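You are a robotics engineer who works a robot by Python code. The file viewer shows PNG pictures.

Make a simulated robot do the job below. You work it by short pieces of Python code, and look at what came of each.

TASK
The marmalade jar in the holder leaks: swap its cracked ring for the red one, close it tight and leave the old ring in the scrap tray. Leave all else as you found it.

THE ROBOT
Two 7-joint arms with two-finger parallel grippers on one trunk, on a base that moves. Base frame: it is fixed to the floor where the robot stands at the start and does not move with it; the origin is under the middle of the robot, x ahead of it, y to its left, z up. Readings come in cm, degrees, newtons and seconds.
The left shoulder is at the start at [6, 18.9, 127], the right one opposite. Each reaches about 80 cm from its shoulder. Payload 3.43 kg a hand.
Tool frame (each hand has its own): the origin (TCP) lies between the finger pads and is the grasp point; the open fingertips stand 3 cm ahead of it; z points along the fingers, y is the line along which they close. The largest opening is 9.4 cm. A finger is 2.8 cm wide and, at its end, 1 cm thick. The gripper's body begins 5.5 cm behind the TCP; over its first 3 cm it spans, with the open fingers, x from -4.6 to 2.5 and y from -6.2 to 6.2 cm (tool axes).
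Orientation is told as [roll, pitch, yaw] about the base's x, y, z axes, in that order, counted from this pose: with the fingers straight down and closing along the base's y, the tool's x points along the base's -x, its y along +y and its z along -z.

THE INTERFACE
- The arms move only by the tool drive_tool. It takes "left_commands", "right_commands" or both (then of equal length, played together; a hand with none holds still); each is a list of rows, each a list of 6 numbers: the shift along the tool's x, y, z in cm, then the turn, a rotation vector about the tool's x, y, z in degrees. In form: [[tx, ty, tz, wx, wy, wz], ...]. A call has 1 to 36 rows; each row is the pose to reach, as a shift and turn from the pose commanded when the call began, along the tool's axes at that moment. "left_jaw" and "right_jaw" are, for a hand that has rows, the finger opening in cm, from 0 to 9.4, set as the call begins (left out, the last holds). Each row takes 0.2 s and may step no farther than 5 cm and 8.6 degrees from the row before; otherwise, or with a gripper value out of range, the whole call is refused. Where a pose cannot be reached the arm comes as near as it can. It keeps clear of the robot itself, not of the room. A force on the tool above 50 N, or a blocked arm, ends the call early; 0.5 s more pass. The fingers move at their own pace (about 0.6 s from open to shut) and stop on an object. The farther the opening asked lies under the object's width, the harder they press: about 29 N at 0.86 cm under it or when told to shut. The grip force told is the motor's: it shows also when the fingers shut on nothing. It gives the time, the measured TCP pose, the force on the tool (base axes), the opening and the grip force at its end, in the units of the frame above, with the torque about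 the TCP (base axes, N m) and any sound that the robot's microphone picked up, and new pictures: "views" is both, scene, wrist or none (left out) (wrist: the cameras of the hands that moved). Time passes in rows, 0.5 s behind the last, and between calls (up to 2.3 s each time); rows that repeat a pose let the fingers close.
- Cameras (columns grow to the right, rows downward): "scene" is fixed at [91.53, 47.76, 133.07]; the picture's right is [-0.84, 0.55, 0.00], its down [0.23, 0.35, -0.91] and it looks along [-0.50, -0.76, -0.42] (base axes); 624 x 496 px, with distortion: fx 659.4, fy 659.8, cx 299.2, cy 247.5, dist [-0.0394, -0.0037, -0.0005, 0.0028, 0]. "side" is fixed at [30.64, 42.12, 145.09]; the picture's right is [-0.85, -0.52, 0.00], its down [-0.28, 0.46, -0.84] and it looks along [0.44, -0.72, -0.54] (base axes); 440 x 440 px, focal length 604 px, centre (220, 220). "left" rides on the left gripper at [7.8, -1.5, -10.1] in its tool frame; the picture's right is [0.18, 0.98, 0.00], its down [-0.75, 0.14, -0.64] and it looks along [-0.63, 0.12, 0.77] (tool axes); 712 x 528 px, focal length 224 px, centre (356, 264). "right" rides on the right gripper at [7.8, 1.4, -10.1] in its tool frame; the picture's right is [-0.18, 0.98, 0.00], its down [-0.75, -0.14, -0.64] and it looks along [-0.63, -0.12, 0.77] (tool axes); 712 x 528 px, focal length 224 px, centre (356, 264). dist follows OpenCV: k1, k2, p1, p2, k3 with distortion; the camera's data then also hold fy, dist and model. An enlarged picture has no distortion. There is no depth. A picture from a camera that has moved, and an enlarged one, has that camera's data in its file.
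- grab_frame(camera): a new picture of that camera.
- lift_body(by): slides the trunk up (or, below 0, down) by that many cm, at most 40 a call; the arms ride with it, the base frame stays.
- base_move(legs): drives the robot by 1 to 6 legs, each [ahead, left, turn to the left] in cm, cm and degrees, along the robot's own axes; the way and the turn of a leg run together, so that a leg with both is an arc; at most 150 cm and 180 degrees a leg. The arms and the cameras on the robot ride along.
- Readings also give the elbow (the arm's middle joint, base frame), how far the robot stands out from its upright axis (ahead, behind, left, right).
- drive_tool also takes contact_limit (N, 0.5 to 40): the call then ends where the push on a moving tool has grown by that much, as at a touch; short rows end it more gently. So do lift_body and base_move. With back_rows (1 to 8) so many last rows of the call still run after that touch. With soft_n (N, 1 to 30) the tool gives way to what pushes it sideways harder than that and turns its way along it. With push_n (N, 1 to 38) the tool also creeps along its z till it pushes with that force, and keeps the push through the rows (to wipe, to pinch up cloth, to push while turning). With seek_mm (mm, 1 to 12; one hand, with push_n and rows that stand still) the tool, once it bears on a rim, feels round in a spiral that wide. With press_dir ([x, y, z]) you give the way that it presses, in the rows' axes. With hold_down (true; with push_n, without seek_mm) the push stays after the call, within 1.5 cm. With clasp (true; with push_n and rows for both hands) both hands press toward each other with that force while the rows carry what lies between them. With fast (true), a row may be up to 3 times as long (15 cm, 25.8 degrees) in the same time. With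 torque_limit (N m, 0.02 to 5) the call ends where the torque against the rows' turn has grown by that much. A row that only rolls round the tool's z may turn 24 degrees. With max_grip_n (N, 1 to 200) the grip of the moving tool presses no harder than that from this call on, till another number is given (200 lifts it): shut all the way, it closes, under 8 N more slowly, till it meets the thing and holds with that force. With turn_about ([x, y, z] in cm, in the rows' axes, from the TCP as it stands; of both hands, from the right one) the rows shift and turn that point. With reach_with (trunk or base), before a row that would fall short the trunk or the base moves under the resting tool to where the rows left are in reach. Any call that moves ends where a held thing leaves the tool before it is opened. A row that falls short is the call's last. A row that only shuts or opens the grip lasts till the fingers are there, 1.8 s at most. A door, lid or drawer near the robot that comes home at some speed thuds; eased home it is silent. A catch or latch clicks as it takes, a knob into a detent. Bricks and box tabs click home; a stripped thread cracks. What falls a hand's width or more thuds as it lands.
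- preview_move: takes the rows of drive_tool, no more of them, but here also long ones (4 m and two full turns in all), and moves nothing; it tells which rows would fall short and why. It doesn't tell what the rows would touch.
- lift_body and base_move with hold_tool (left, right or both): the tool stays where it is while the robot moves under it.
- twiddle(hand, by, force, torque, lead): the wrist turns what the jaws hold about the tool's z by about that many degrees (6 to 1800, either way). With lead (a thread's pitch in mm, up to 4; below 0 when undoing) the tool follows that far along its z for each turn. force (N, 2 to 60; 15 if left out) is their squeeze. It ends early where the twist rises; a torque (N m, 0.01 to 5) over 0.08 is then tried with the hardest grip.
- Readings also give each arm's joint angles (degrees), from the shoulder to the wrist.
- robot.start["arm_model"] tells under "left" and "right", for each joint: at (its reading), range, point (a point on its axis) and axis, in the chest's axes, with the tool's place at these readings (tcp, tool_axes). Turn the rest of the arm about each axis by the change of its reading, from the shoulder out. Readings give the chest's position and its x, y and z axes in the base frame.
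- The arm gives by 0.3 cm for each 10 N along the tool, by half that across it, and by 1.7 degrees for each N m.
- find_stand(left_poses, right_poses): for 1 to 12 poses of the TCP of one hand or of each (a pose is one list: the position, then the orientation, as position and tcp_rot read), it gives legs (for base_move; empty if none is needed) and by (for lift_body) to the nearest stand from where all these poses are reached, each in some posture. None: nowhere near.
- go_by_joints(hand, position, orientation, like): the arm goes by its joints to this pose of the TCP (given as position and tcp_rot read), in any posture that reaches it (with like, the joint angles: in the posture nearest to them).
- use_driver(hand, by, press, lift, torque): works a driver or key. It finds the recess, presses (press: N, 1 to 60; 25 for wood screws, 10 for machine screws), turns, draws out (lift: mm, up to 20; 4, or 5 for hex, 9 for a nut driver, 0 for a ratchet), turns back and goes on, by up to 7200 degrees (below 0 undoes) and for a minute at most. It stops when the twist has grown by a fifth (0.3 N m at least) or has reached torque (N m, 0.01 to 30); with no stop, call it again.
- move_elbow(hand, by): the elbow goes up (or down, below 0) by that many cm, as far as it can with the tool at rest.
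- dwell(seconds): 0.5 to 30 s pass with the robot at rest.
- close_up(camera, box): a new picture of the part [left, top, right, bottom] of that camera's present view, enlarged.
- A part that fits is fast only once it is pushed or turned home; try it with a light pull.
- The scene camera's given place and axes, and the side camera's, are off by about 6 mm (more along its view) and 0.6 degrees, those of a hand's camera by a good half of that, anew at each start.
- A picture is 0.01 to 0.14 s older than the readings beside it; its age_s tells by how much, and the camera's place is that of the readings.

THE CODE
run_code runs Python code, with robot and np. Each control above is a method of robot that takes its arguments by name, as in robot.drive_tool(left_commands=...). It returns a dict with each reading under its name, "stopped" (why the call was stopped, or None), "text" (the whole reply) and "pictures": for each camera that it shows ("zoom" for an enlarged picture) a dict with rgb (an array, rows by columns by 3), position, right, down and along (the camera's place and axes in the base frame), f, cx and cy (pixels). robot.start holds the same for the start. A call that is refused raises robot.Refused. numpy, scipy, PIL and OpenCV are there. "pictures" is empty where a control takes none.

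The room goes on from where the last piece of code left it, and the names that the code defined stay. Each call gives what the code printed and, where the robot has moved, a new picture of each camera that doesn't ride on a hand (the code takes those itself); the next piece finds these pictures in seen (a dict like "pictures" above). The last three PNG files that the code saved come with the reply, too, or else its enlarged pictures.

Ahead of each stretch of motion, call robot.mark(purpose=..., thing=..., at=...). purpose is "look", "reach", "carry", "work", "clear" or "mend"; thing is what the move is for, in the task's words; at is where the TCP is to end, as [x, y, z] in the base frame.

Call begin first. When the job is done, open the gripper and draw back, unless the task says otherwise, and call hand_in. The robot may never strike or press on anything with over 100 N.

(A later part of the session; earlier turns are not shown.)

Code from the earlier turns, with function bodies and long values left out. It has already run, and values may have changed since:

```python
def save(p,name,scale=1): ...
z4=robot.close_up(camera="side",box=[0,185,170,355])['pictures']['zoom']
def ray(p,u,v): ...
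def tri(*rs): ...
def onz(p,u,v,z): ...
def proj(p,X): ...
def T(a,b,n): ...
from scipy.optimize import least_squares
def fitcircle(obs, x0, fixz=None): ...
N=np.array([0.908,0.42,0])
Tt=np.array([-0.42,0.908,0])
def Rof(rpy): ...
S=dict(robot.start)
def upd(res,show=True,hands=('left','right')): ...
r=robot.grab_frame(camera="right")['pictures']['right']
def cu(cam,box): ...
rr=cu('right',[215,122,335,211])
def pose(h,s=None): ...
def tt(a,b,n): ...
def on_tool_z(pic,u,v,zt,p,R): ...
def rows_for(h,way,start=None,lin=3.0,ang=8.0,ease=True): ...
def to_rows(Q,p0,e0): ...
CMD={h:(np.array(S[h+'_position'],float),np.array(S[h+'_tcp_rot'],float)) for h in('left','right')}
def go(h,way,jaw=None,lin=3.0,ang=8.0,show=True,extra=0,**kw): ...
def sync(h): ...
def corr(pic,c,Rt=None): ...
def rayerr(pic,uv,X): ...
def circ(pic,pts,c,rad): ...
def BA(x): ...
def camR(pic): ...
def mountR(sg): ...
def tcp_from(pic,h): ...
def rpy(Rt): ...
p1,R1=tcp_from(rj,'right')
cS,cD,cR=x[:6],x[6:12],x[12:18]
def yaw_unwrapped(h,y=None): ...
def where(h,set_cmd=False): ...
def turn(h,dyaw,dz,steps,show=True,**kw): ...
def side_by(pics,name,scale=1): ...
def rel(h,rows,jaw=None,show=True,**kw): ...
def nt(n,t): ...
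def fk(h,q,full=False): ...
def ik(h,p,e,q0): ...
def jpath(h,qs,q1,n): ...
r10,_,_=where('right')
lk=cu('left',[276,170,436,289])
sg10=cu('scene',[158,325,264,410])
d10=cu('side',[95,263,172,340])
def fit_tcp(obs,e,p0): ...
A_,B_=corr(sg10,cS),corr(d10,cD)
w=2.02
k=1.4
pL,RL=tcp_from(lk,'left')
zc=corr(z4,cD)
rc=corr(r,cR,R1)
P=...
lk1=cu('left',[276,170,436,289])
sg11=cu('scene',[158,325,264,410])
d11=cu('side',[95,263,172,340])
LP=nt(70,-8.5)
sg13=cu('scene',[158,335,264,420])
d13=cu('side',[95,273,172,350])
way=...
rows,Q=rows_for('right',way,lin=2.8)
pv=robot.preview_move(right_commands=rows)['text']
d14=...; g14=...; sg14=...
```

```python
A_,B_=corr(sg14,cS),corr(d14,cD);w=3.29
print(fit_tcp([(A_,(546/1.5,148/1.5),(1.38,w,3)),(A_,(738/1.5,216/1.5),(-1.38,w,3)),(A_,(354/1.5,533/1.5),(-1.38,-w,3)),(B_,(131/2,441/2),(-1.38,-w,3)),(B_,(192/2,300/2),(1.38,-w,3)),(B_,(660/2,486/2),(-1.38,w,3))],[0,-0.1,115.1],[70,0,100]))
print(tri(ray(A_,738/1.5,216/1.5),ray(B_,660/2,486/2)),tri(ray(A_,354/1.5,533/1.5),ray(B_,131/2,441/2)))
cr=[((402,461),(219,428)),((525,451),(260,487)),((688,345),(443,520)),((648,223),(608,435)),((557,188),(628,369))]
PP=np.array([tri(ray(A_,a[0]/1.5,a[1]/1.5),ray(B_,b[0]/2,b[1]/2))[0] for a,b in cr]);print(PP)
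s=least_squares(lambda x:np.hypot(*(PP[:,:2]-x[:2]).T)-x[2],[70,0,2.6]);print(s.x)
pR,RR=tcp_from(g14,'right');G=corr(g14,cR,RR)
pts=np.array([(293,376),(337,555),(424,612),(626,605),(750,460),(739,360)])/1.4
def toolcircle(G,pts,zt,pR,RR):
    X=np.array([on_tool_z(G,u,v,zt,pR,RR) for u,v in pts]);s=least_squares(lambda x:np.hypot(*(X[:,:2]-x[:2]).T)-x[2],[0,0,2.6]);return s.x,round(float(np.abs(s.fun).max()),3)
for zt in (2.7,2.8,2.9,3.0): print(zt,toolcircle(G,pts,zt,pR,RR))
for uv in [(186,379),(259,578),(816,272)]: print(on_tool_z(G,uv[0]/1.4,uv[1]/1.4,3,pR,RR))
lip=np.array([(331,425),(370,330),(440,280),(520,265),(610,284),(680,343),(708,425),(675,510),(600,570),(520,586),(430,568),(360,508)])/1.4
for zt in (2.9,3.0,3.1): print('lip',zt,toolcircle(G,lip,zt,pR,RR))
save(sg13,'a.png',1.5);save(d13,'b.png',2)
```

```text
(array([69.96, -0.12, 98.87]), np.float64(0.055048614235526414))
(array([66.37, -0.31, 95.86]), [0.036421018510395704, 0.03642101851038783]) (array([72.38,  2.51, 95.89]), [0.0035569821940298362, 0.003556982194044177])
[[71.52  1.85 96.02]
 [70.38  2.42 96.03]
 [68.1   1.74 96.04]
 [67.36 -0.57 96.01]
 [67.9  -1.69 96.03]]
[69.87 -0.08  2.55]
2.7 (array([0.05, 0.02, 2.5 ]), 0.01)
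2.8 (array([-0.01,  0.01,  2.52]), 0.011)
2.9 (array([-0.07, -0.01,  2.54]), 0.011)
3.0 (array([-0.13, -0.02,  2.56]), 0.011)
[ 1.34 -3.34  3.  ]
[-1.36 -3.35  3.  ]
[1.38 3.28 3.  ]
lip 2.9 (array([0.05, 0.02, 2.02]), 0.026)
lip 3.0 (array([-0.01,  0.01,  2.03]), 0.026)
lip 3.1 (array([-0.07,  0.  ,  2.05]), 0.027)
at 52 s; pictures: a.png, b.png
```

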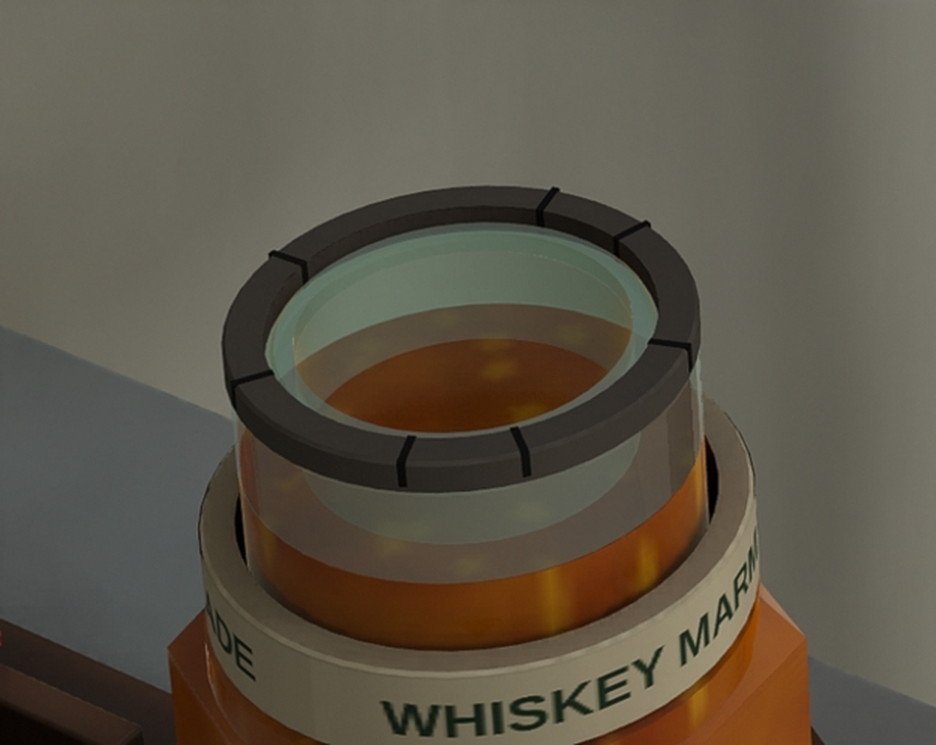

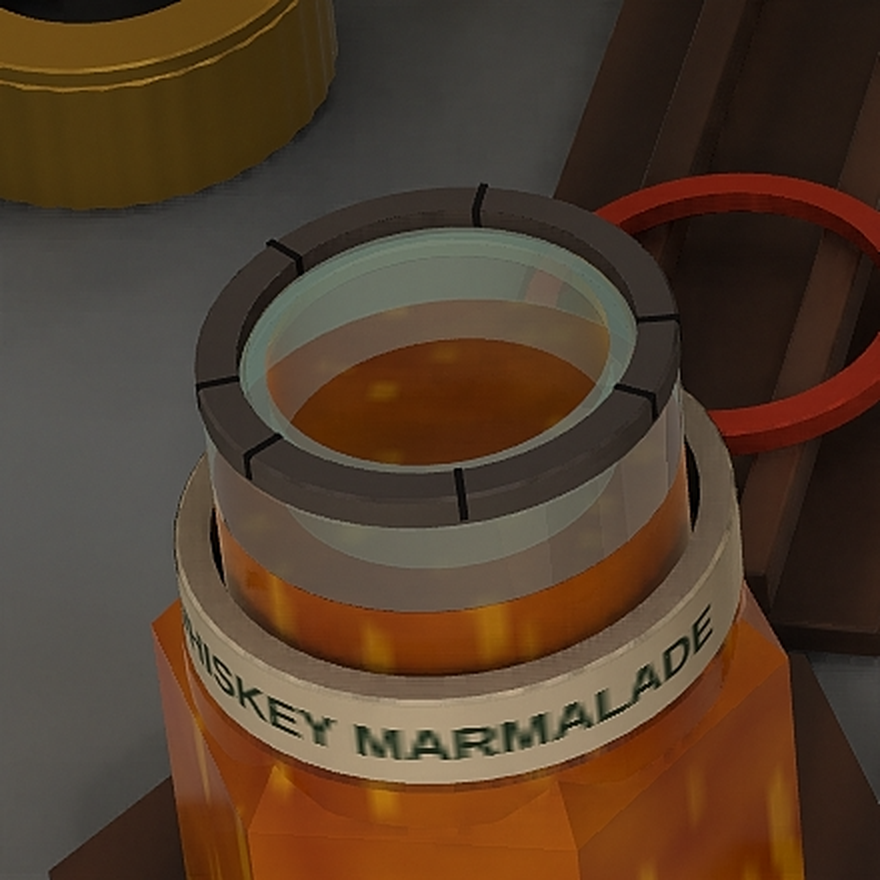

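```python
res=rel('right',[[-0.03,0.03,0.17,0,0,0]]*7,jaw=0,max_grip_n=6)
RING_READ=np.array(S['right_position']);RING_CMD=CMD['right'][0].copy()
g15=cu('right',[276,160,436,279]);sg15=cu('scene',[158,335,264,420]);d15=cu('side',[90,263,180,353])
save(g15,'a.png',1.4);save(sg15,'b.png',1.5);save(d15,'c.png',2)
```

```text
t 53.2 stopped: None
  right [69.93, -0.06, 98.77] [0.1, -0.1, 115.1] F [0.3, 0.3, -0.3] M [0.03, -0.01, -0.02] open 5.16 g 4.6 j [-14.5, 44.3, 3.2, 135.0, -3.3, -2.5, -72.7]
   left_mean force [-0.03, -0.11, -0.74]
   right_mean force [-0.06, -0.26, 0.05]
   right joints allow a turn about the tool's z of [360.0, -260.0]
at 53 s; pictures: scene, side, a.png, b.png, c.png
```

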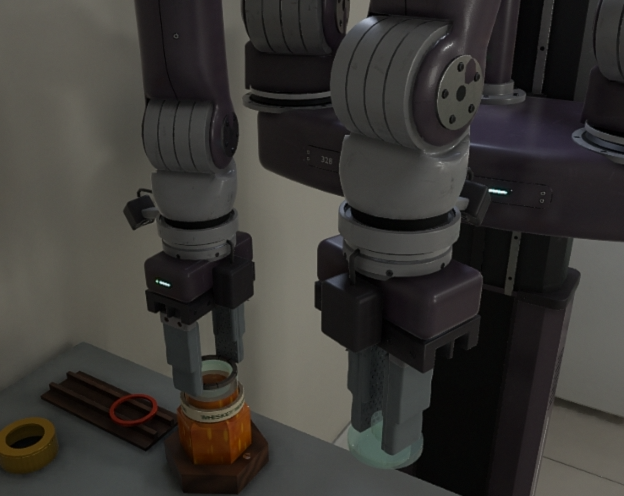

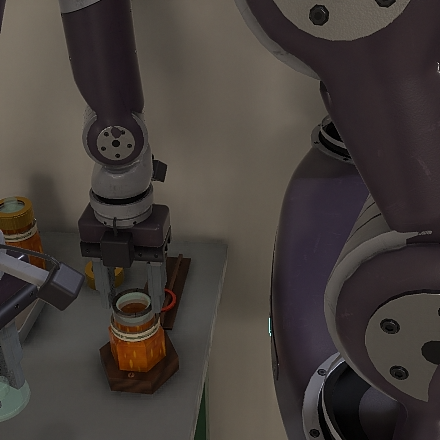

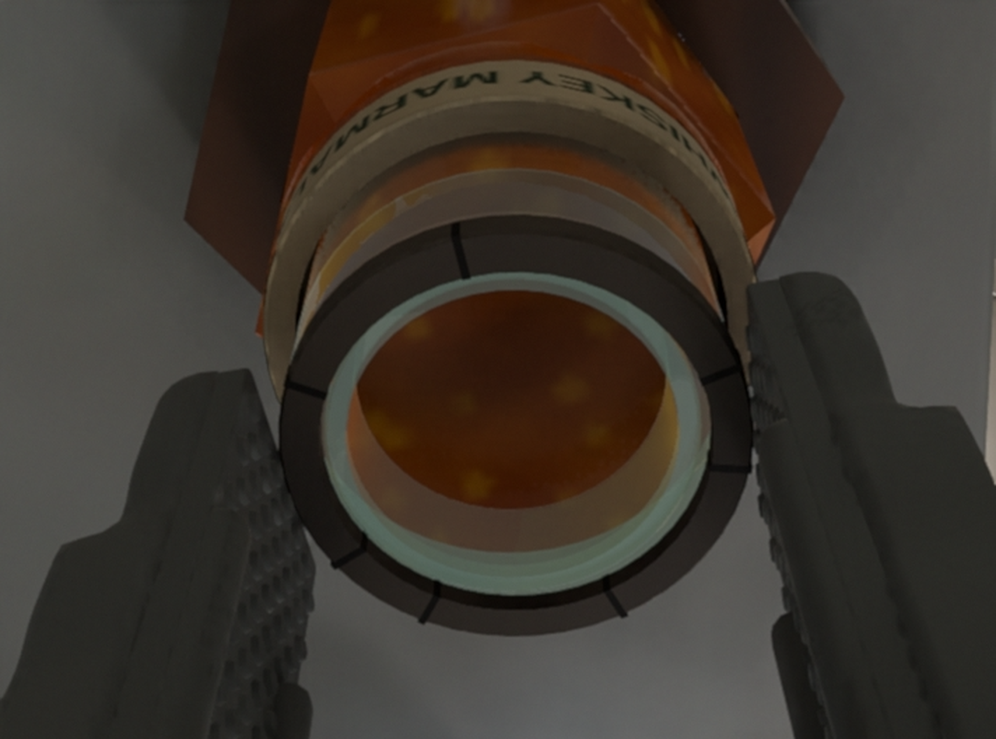

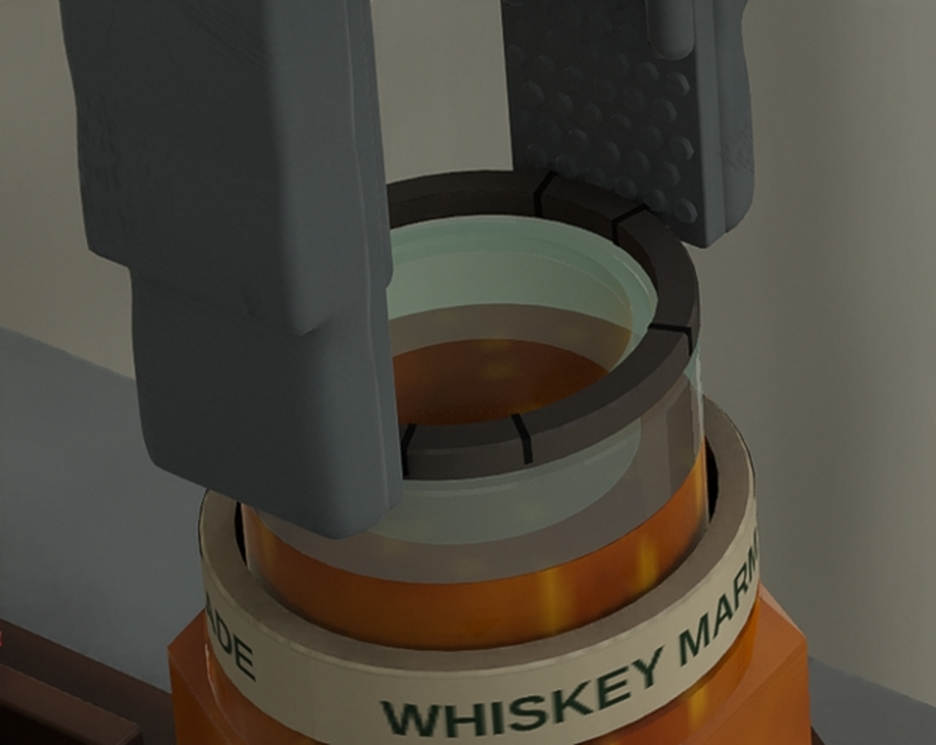

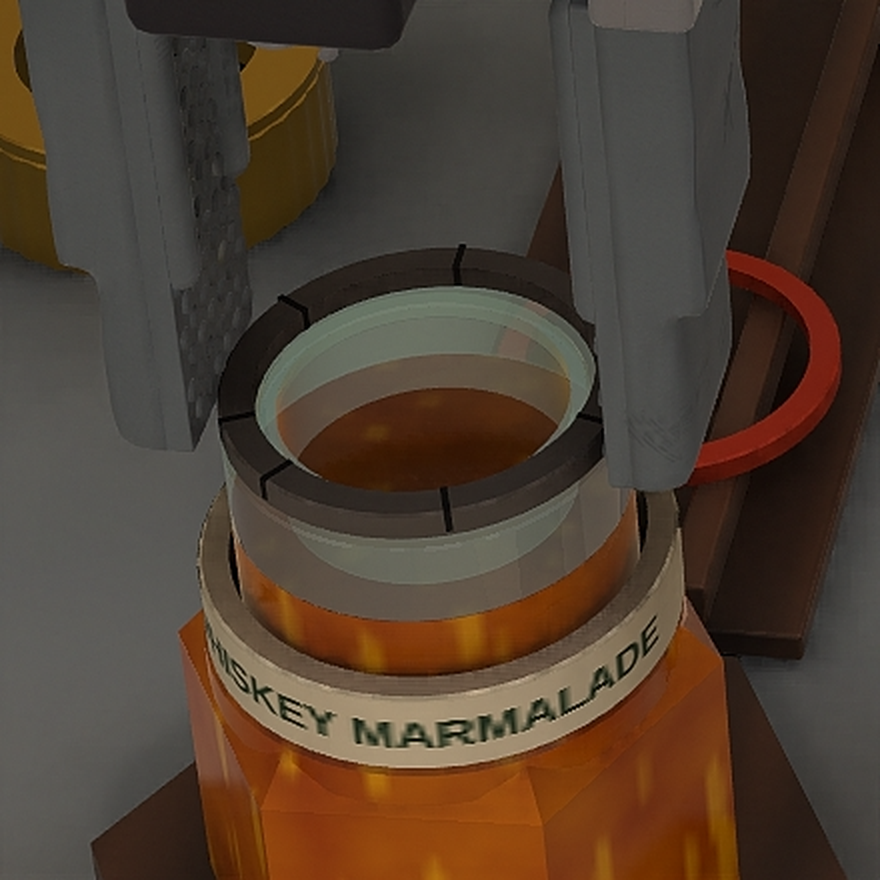

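```python
TRAY=nt(85.5,-35.8)
robot.mark(purpose="carry",thing="cracked ring",at=[*map(float,TRAY),88.5])
c=CMD['right'][0]
way=[([c[0],c[1],99.5],[0,0,115]),([c[0]+0.3,c[1],101.2],[0,0,113]),([*nt(76,-33),100.5],[0,0,92]),([*nt(84.8,-35.6),96],[0,0,79]),([*TRAY,92.0],[0,0,78])]
rows,Q=rows_for('right',way,lin=2.6);pv=robot.preview_move(right_commands=rows)['text'];print(len(rows),pv);print(Q[:5])
if 'every row' in pv:
    res=go('right',way,lin=2.6)
    r16,_,_=where('right')
    g16=cu('right',[256,140,456,289]);sg16=cu('scene',[158,335,264,420]);d16=cu('side',[95,273,172,350])
    save(r16,'a.png',1.5);save(g16,'b.png',1.4);side_by([sg16,d16],'c.png',1.4)
```

```text
12 every row is in reach
[[ 69.92  -0.07 100.27   0.     0.   114.18]
 [ 70.76  -0.01 101.19   0.     0.   110.56]
 [ 72.78   0.29 101.12   0.     0.   106.38]
 [ 75.61   0.75 101.     0.     0.   102.2 ]
 [ 78.76   1.29 100.83   0.     0.    98.01]]
t 56.2 stopped: None
  right [92.8, 3.22, 91.94] [0.1, 0.0, 77.8] F [1.1, 0.4, -0.2] M [0.0, -0.02, 0.0] open 5.16 g 5.5 j [-0.6, 75.3, -7.3, 80.2, 0.1, 31.8, -52.8]
   right joints allow a turn about the tool's z of [220.0, -120.0]
   true right [92.68  3.26 91.86] [ 0.04 -0.02 77.84] cmd [92.67  3.4  92.  ] [ 0.  0. 78.]
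at 56 s; pictures: scene, side, a.png, b.png, c.png
```

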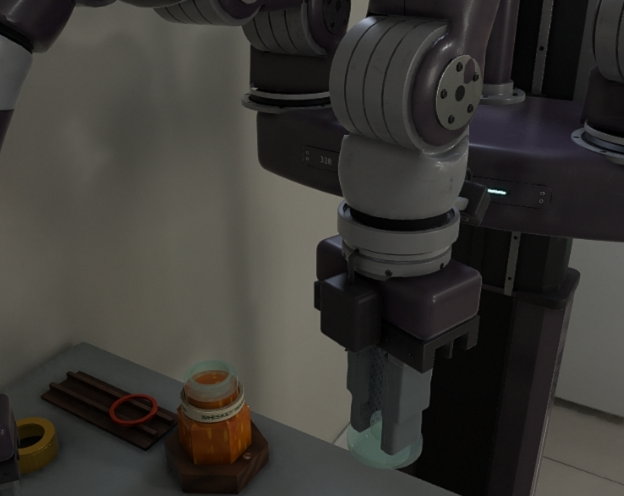

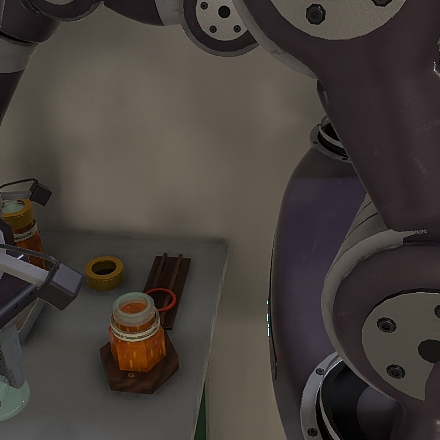

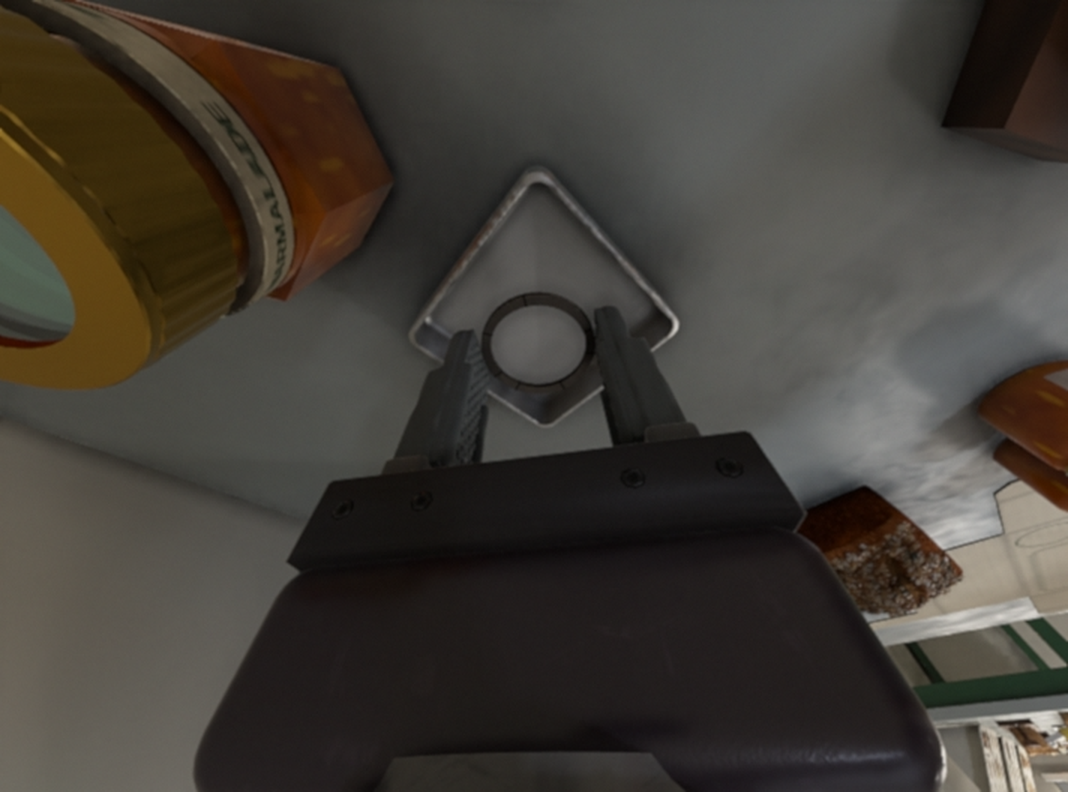

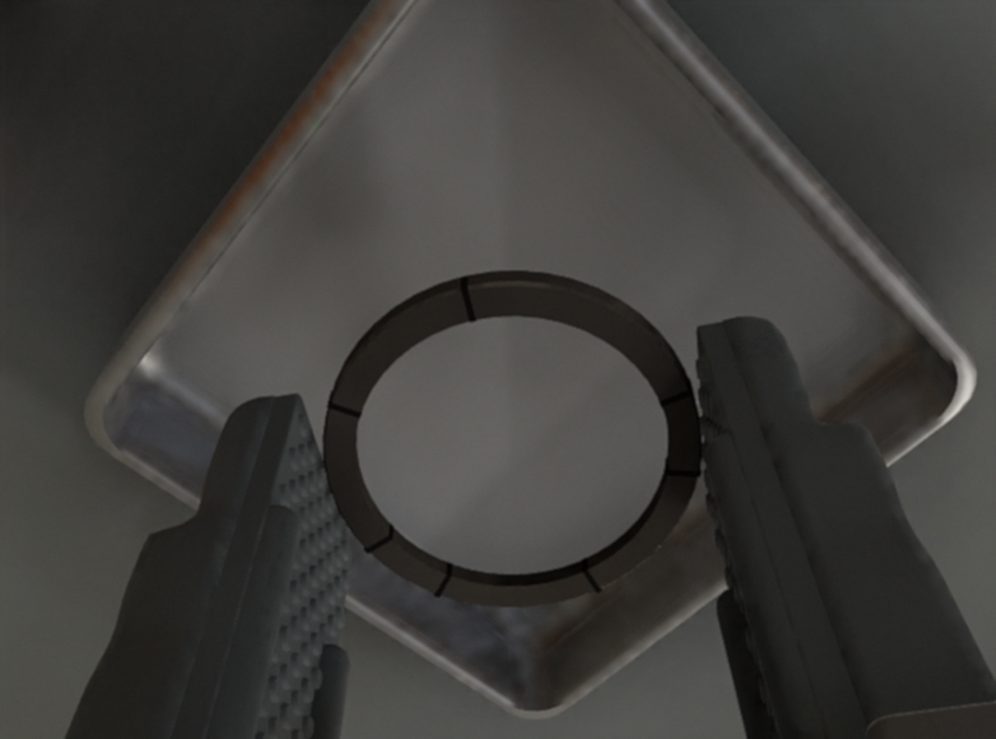

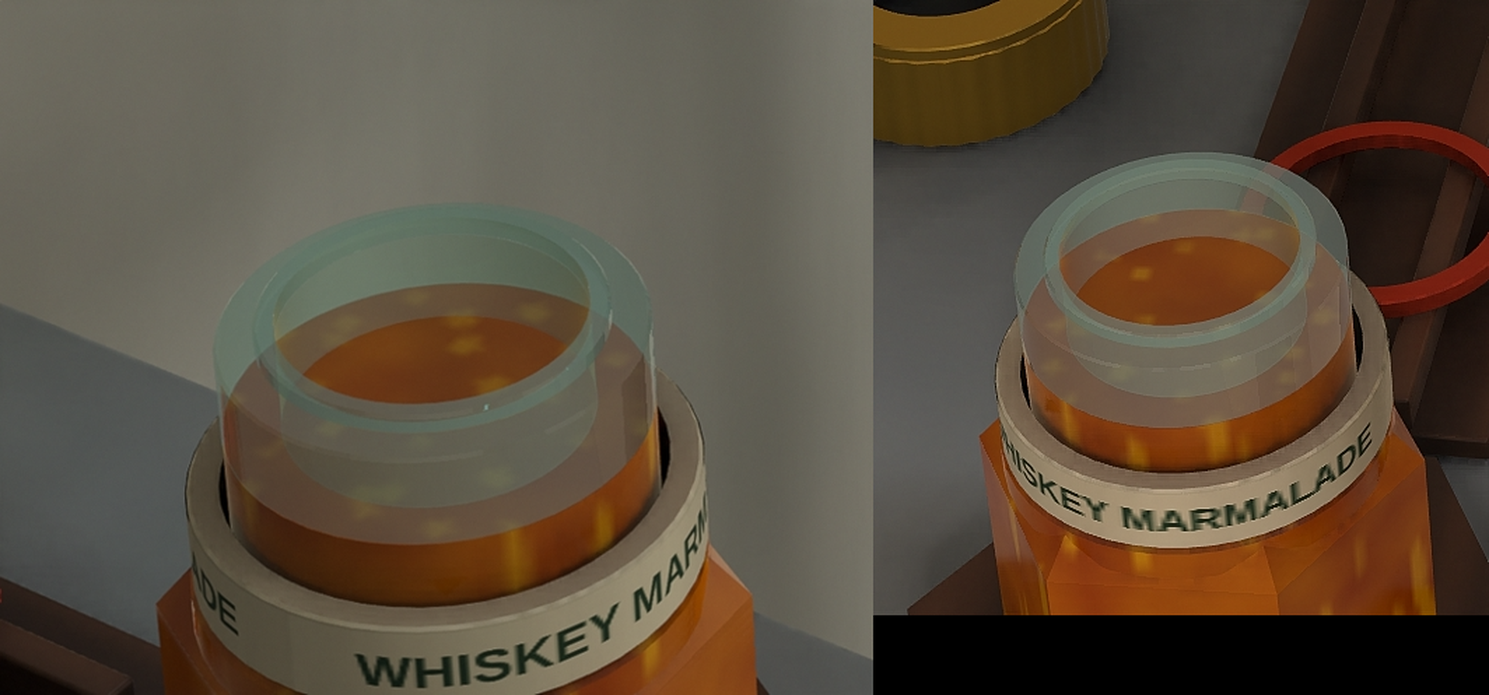

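```python
pR,RR=tcp_from(r16,'right');G=corr(r16,cR,RR)
C=np.array([onz(G,u/1.5,v/1.5,87.0) for u,v in[(538,176),(678,325),(544,424),(412,336)]]);print(C,C.mean(0),'tool',RR.T@(C.mean(0)-pR))
x,e=fitcircle([(G,np.array([(0,130),(70,205),(130,290),(151,345),(130,376),(70,389),(0,380)])/1.5)],[98,-7,96.88,3],fixz=96.88);print(x,e,'tool',RR.T@(x[:3]-pR))
off=RR.T@(C.mean(0)-pR);j2=RR.T@(x[:3]-pR)
if np.hypot(*off[:2])<0.6 and np.hypot(j2[0]-2.5,j2[1]+6.2)>4.3:
    res=rel('right',[[0,0,z,0,0,0] for z in (0.5,1.0,1.5,2.0,2.5,2.9,3.15,3.35,3.45)],contact_limit=3)
    if res['stopped']: where('right',True)
    g17=cu('right',[256,140,456,289]);save(g17,'a.png',1.2)
```

```text
[[90.34 -2.55 87.  ]
 [86.3   5.82 87.  ]
 [94.92  9.72 87.  ]
 [98.84  1.35 87.  ]] [92.6   3.58 87.  ] tool [-0.3   0.14  4.86]
[98.64 -6.54 96.88  2.91] 0.06685372706214876 tool [ 8.33 -7.89 -5.03]
t 58.2 stopped: None
  right [92.72, 3.39, 88.58] [0.0, 0.0, 78.0] F [0.1, -0.5, 0.6] M [-0.02, 0.01, 0.04] open 5.16 g 5.2 j [-0.8, 80.4, -6.5, 75.7, 0.1, 30.3, -52.6]
   right joints allow a turn about the tool's z of [220.0, -120.0]
at 58 s; pictures: scene, side, a.png
```

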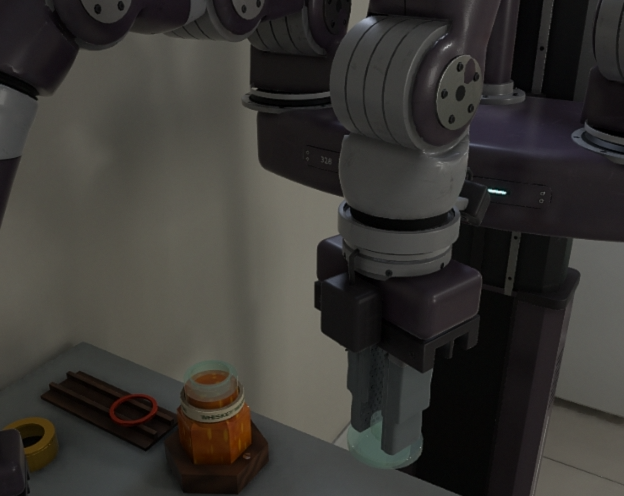

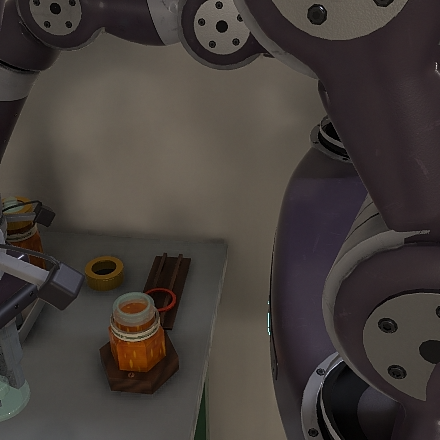

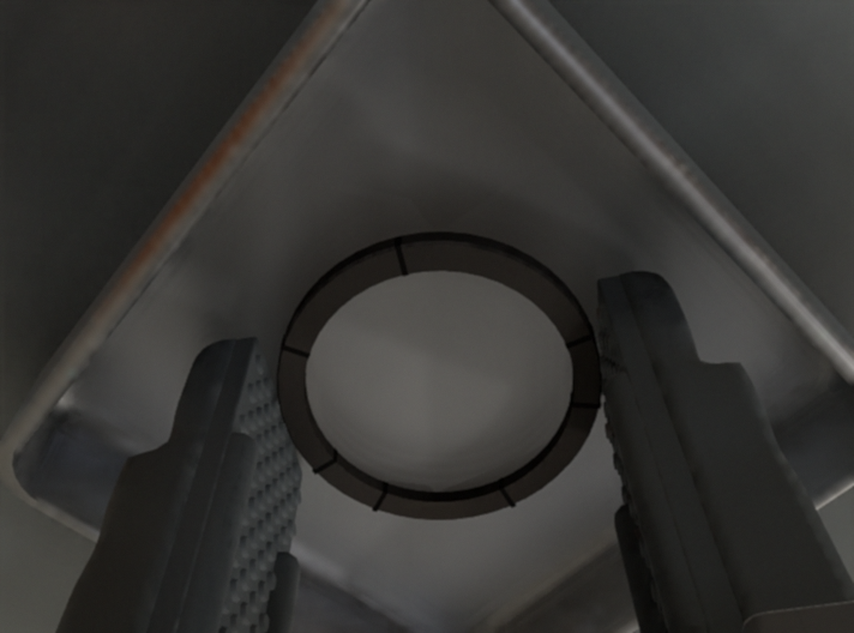

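```python
pR,RR=tcp_from(g15,'right');G=corr(g15,cR,RR)
pts=np.array([(286,384),(333,565),(420,622),(625,615),(751,468),(740,368)])/1.4
for zt in (2.4,2.5,2.6,2.7): print(zt,toolcircle(G,pts,zt,pR,RR))
sr=cu('scene',[82,368,188,453]);dr=cu('side',[123,262,197,336])
import cv2
def redmask(p):
    a=p['rgb'].astype(float);a=cv2.GaussianBlur(a,(0,0),0.8)
    return ((a[...,0]>2.6*a[...,1])&(a[...,0]>55)).astype(np.uint8)
def ring_sil(pic,c,ro,ri,th,nrm=(0,0,1),ss=2):
    H,W=pic['rgb'].shape[:2];m=np.zeros((H*ss,W*ss),np.uint8)
    n_=np.array(nrm,float);n_/=np.linalg.norm(n_);e1=np.cross([0,1,0],n_);e1/=np.linalg.norm(e1);e2=np.cross(n_,e1)
    a=np.linspace(0,2*np.pi,73);U=np.outer(np.cos(a),e1)+np.outer(np.sin(a),e2)
    L=[proj(pic,c+U*r_-n_*d) for r_ in(ro,ri) for d in(0,th)]
    for i in range(72):
        q=np.array([l_[j] for l_ in L for j in(i,i+1)])
        cv2.fillConvexPoly(m,cv2.convexHull(np.round((q*ss-0.5)*16).astype(np.int32)),255,shift=4)
    return cv2.resize(m,(W,H),interpolation=cv2.INTER_AREA)/255.
from scipy.optimize import minimize
pics=[corr(sr,cS),corr(rr,cR,R1),corr(dr,cD)]
masks=[redmask(p_) for p_ in pics]
def cost(x): return sum(np.abs(ring_sil(p_,x[:3],x[3],x[4],x[5])-m).sum() for p_,m in zip(pics[:2],masks[:2]))
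x0=np.array([74.8,-10.6,86.55,2.56,2.15,0.38])
s=minimize(cost,x0,method='Nelder-Mead',options=dict(initial_simplex=np.vstack([x0,x0+0.12*np.eye(6)]),xatol=0.003,fatol=3,maxfev=700));print('red ring',s.x,s.fun,[m.sum() for m in masks])
RED=s.x.copy()
ov=[]
for p_ in pics:
    im=p_['rgb'].copy();cs,_=cv2.findContours((ring_sil(p_,RED[:3],*RED[3:])>0.5).astype(np.uint8),cv2.RETR_LIST,cv2.CHAIN_APPROX_NONE);cv2.drawContours(im,cs,-1,(0,255,0),1);ov.append({'rgb':im})
side_by(ov,'a.png')
robot.mark(purpose="clear",thing="cracked ring",at=[*map(float,TRAY),93.0])
res=rel('right',[[0,0,-z,0,0,0] for z in (0,0,0,0.8,2.6,4.5)],jaw=6.1)
g18=cu('right',[256,140,456,289]);save(g18,'b.png',1.2)
```

```text
2.4 (array([0.14, 0.  , 2.49]), 0.009)
2.5 (array([ 0.08, -0.01,  2.51]), 0.009)
2.6 (array([ 0.02, -0.02,  2.53]), 0.009)
2.7 (array([-0.05, -0.03,  2.55]), 0.009)
red ring [ 74.7  -10.68  86.68   2.57   2.1    0.02] 7912.054901960784 [np.uint64(14793), np.uint64(14218), np.uint64(6839)]
t 60.1 stopped: None
  right [92.59, 3.48, 93.2] [0.0, -0.1, 78.0] F [0.1, 0.9, -0.5] M [-0.03, 0.02, 0.01] open 6.05 g 0.1 j [-0.8, 73.1, -6.5, 80.9, 0.1, 32.3, -52.5]
   right joints allow a turn about the tool's z of [220.0, -120.0]
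at 60 s; pictures: scene, side, a.png, b.png
```

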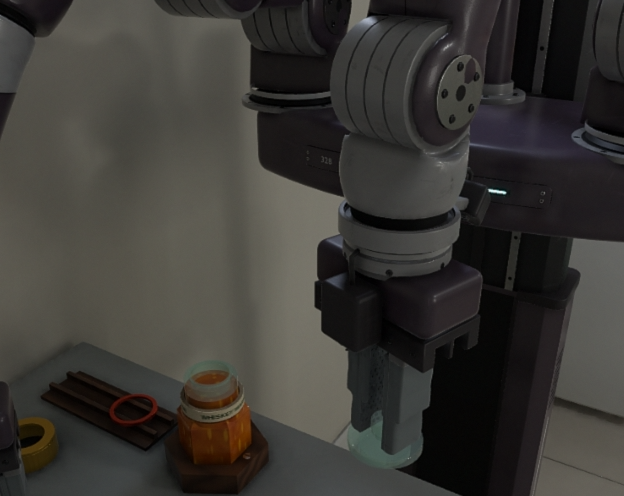

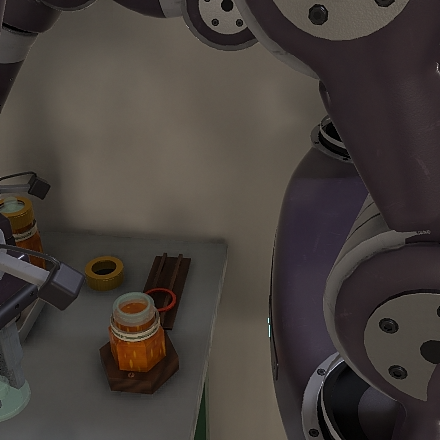

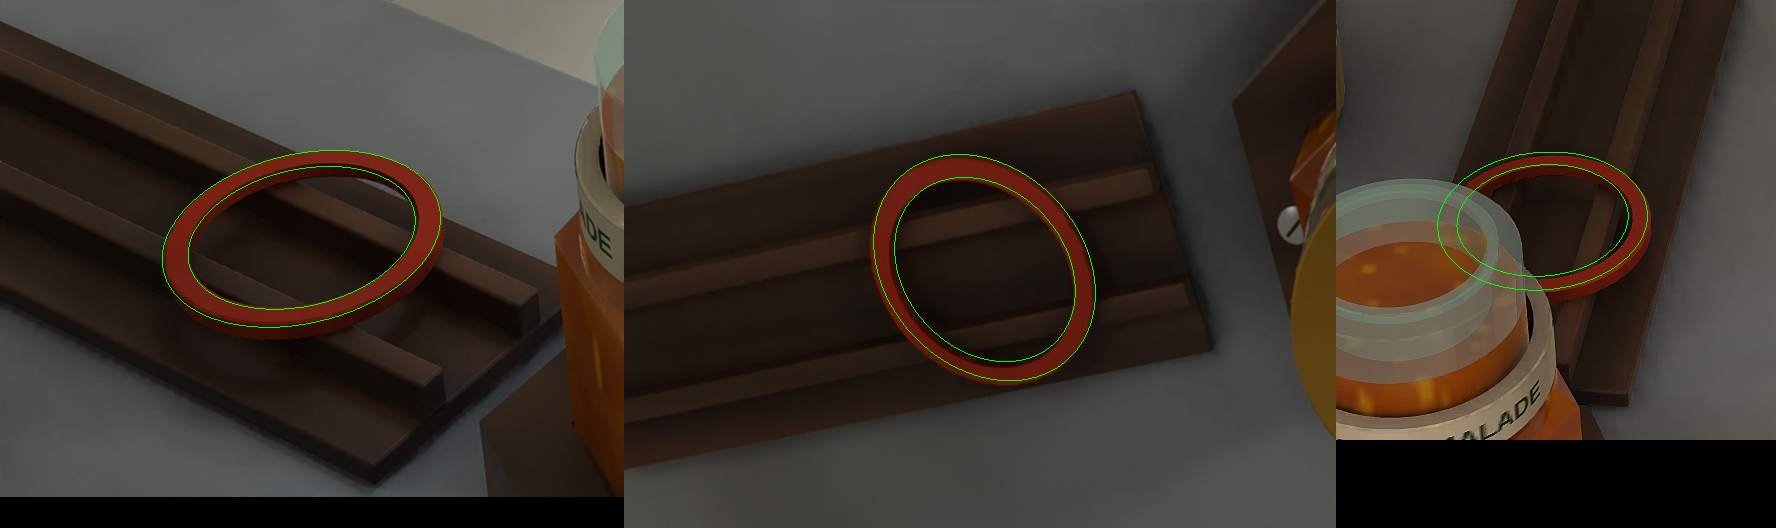

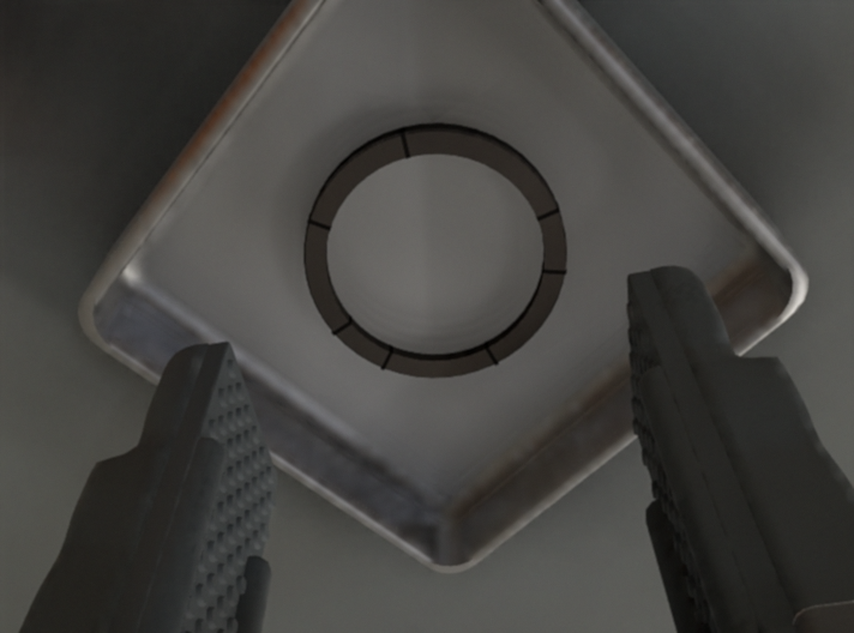

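```python
_,pc,ec=where('right');CMD['right']=((pc+np.array(S['right_position'])-[0.1,0,0.03]+CMD['right'][0])/3,np.array([0,0,78.]))
robot.mark(purpose="reach",thing="red ring",at=[74.7,-10.68,89.35])
way=[([*nt(74,-38.5),94.2],[0,0,94]),([*nt(64.5,-40.9),92.8],[0,0,112]),([74.7,-10.68,91.0],[0,0,115]),([74.7,-10.68,89.55],[0,0,115])]
rows,Q=rows_for('right',way,lin=2.6);pv=robot.preview_move(right_commands=rows)['text'];print(len(rows),pv)
if 'every row' in pv:
    res=go('right',way,jaw=6.6,lin=2.6)
    _=where('right')
    g19=cu('right',[276,160,436,279]);sg19=cu('scene',[82,362,188,447]);d19=cu('side',[123,262,197,336])
    save(g19,'a.png',1.4);save(sg19,'b.png',1.5);save(d19,'c.png',2)
```

```text
true right [92.5   3.51 93.09] [-0.07 -0.14 77.89] cmd [92.67  3.4  93.05] [ 0.  0. 78.]
10 every row is in reach
t 62.7 stopped: None
  right [74.99, -10.95, 89.35] [-0.1, -0.1, 114.6] F [-1.3, 0.0, 0.2] M [0.02, 0.0, 0.0] open 6.56 g 0.1 j [10.5, 56.7, 16.1, 119.7, -1.0, -12.8, -99.7]
   right joints allow a turn about the tool's z of [270.0, -70.0]
   true right [ 74.73 -10.78  89.23] [ -0.2   -0.21 114.69] cmd [ 74.7  -10.68  89.55] [  0.   0. 115.]
at 63 s; pictures: scene, side, a.png, b.png, c.png
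```

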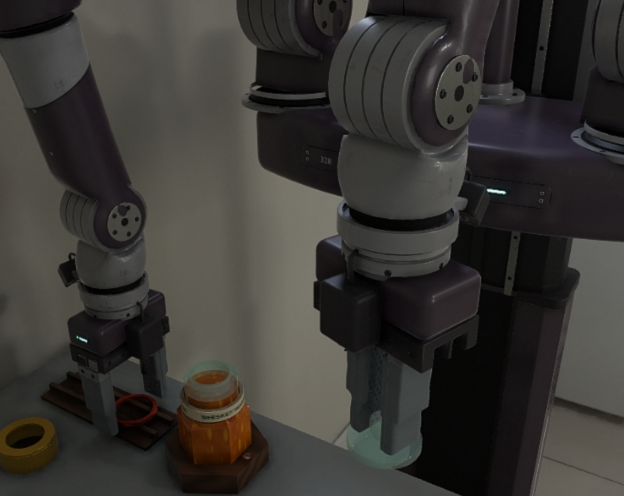

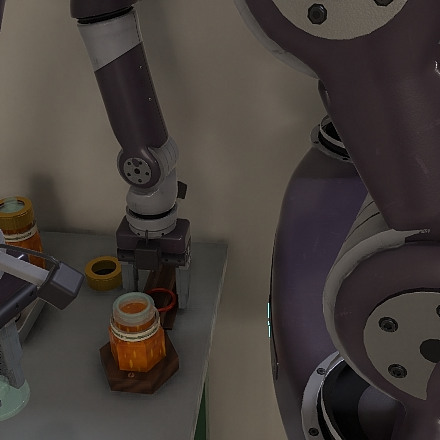

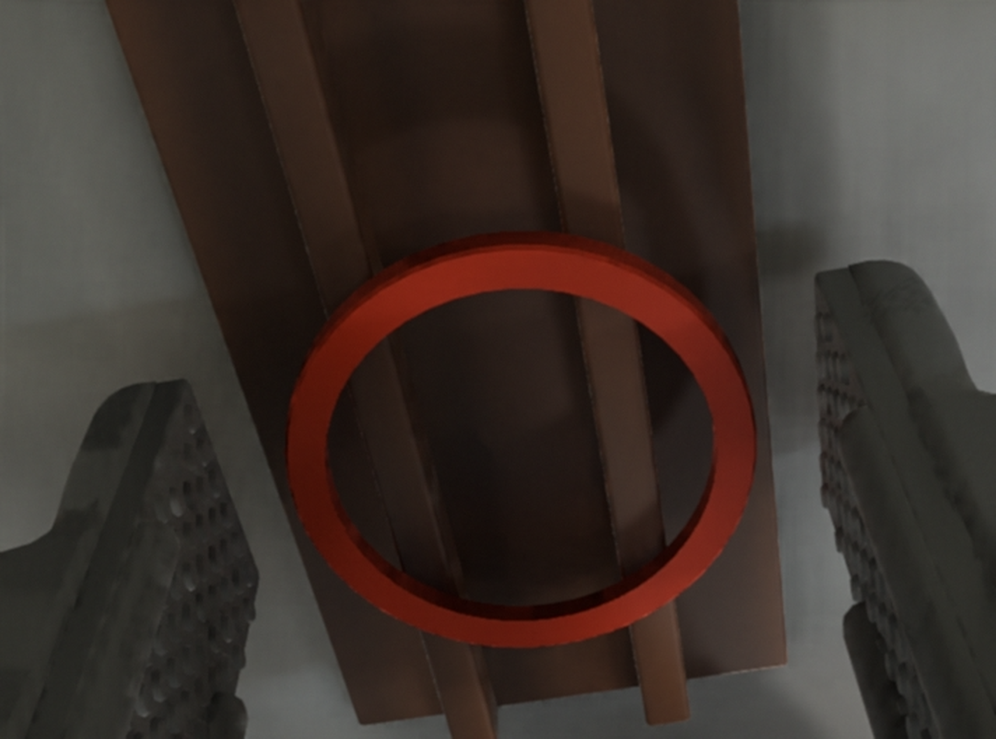

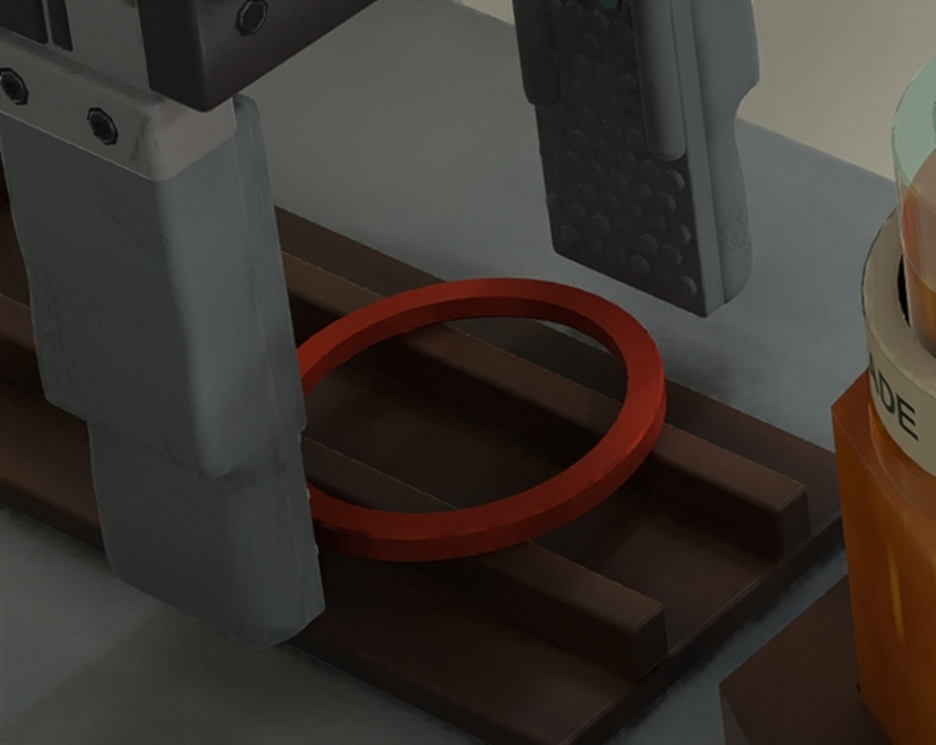

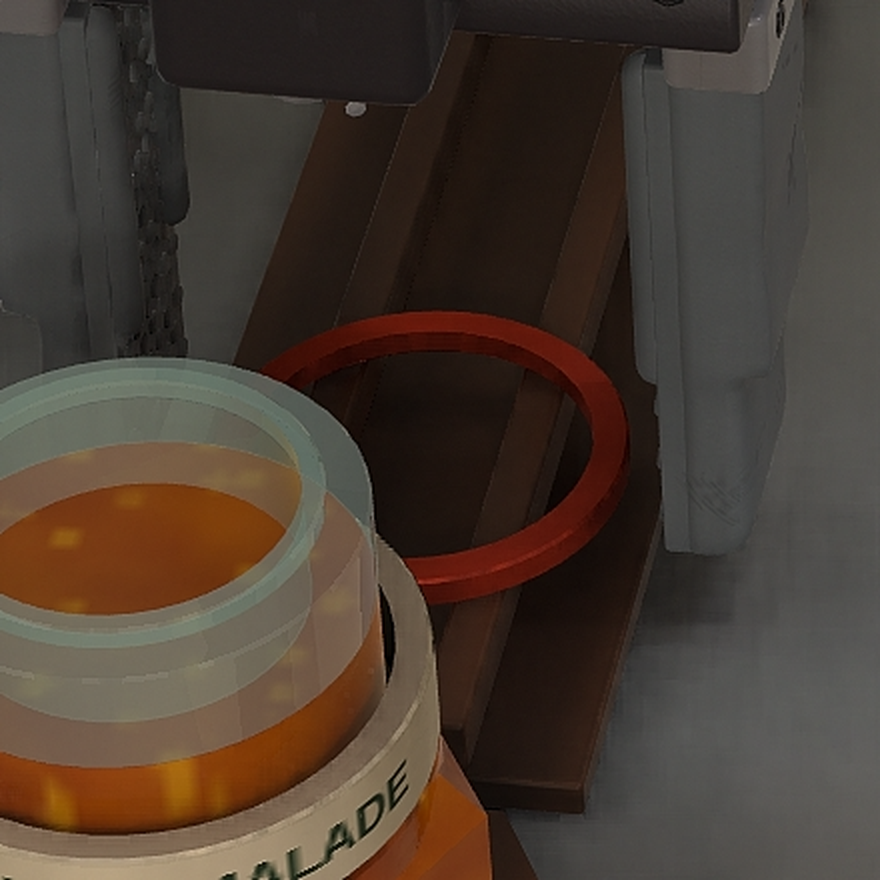

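```python
A_,B_=corr(sg19,cS),corr(d19,cD);w=3.29
pT,e=fit_tcp([(A_,(553/1.5,251/1.5),(1.38,w,3)),(A_,(706/1.5,318/1.5),(-1.38,w,3)),(A_,(326/1.5,611/1.5),(-1.38,-w,3)),(B_,(665/2,551/2),(-1.38,w,3))],[-0.15,-0.15,114.65],[70,0,100]);print(pT,e)
def redmask(p,box=None):
    a=cv2.GaussianBlur(p['rgb'].astype(float),(0,0),0.8)
    m=((a[...,0]>2.3*a[...,1]+4)&(a[...,0]>30)&(a[...,1]<2.6*a[...,2]+4)).astype(np.uint8)
    n_,lab,st,_=cv2.connectedComponentsWithStats(m);k_=1+np.argmax(st[1:,4]);return (lab==k_).astype(np.uint8)
def toolpic(pic,h='right',c=None):
    p_,R_=tcp_from(pic,h);G=corr(pic,cR if c is None else c,R_);q=dict(G)
    q['position']=R_.T@(G['position']-p_)
    for k_ in('right','down','along'): q[k_]=R_.T@G[k_]
    return q
def nm(f,x0,step=0.1,n=600): 
    x0=np.array(x0,float);s=minimize(f,x0,method='Nelder-Mead',options=dict(initial_simplex=np.vstack([x0,x0+step*np.eye(len(x0))]),xatol=0.002,fatol=2,maxfev=n));return s.x,s.fun
Gt=toolpic(g19);mG=redmask(Gt);mS=redmask(pics[0]);RT=Rof([-0.15,-0.15,114.65])
x,f=nm(lambda x:np.abs(ring_sil(Gt,x[:3],x[3],x[4],x[5],nrm=(0,0,-1))-mG).sum()+np.abs(ring_sil(pics[0],pT+RT@x[:3],x[3],x[4],x[5])-mS).sum(),[-0.1,0,2.7,2.56,2.1,0.38]);print('ring in tool',x,f,mG.sum(),mS.sum(),pT+RT@x[:3])
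RD=x[3:].copy()
def overlay(p_,c,nrm=(0,0,1)):
    im=p_['rgb'].copy();cs,_=cv2.findContours((ring_sil(p_,c,*RD,nrm=nrm)>0.5).astype(np.uint8),cv2.RETR_LIST,cv2.CHAIN_APPROX_NONE);cv2.drawContours(im,cs,-1,(0,255,0),1);return {'rgb':im}
side_by([overlay(Gt,x[:3],(0,0,-1)),overlay(pics[0],pT+RT@x[:3]),overlay(B_,pT+RT@x[:3])],'a.png')
```

```text
[ 74.77 -10.95  89.25] 0.04741171939491542
ring in tool [-0.19  0.02  2.66  2.56  2.11  0.29] 4949.4078431372545 29567 18929 [ 74.67 -10.78  86.6 ]
at 63 s; pictures: a.png
```

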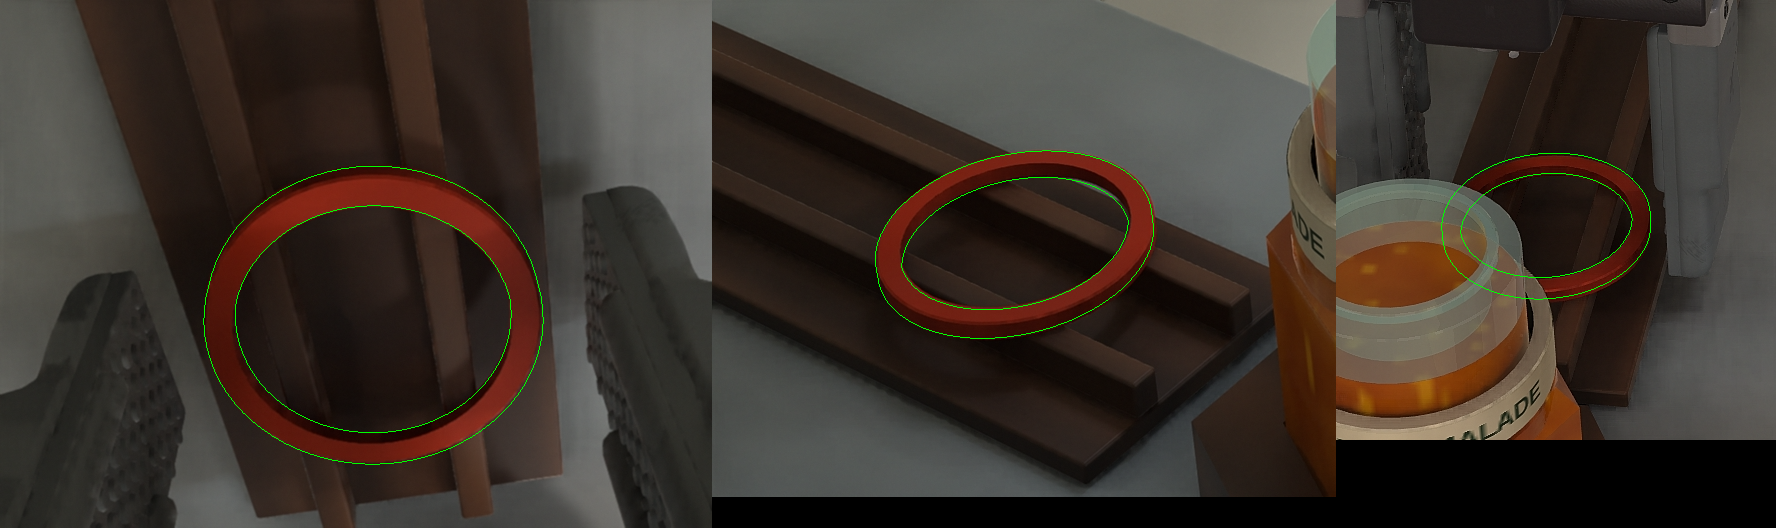

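```python
res=rel('right',[[-0.19,0.0,0.0,0,0,0]]*7,jaw=0,max_grip_n=6)
g20=cu('right',[276,160,436,279]);sg20=cu('scene',[82,362,188,447]);d20=cu('side',[123,262,197,336])
Gt=toolpic(g20);mG=redmask(Gt)
x,f=nm(lambda x:np.abs(ring_sil(Gt,x[:3],*RD,nrm=(x[3]*.1,x[4]*.1,-1))-mG).sum(),[0,0,2.65,0,0]);print(x,f)
save(overlay(Gt,x[:3],(x[3]*.1,x[4]*.1,-1)),'a.png',1.4);save(sg20,'b.png',1.5);save(d20,'c.png',2)
```

```text
t 64.1 stopped: None
  right [74.84, -10.63, 89.28] [-0.2, 0.0, 114.9] F [0.5, 0.4, 0.3] M [-0.02, -0.02, 0.0] open 5.16 g 5.8 j [10.0, 56.5, 16.3, 119.8, -0.2, -12.8, -100.1]
   left_mean force [-0.19, -0.39, -0.56]
   right_mean force [0.0, 0.01, 0.08]
   right joints allow a turn about the tool's z of [270.0, -70.0]
[ 0.05 -0.02  2.72  0.03  0.04] 3486.0823529411764
at 64 s; pictures: scene, side, a.png, b.png, c.png
```

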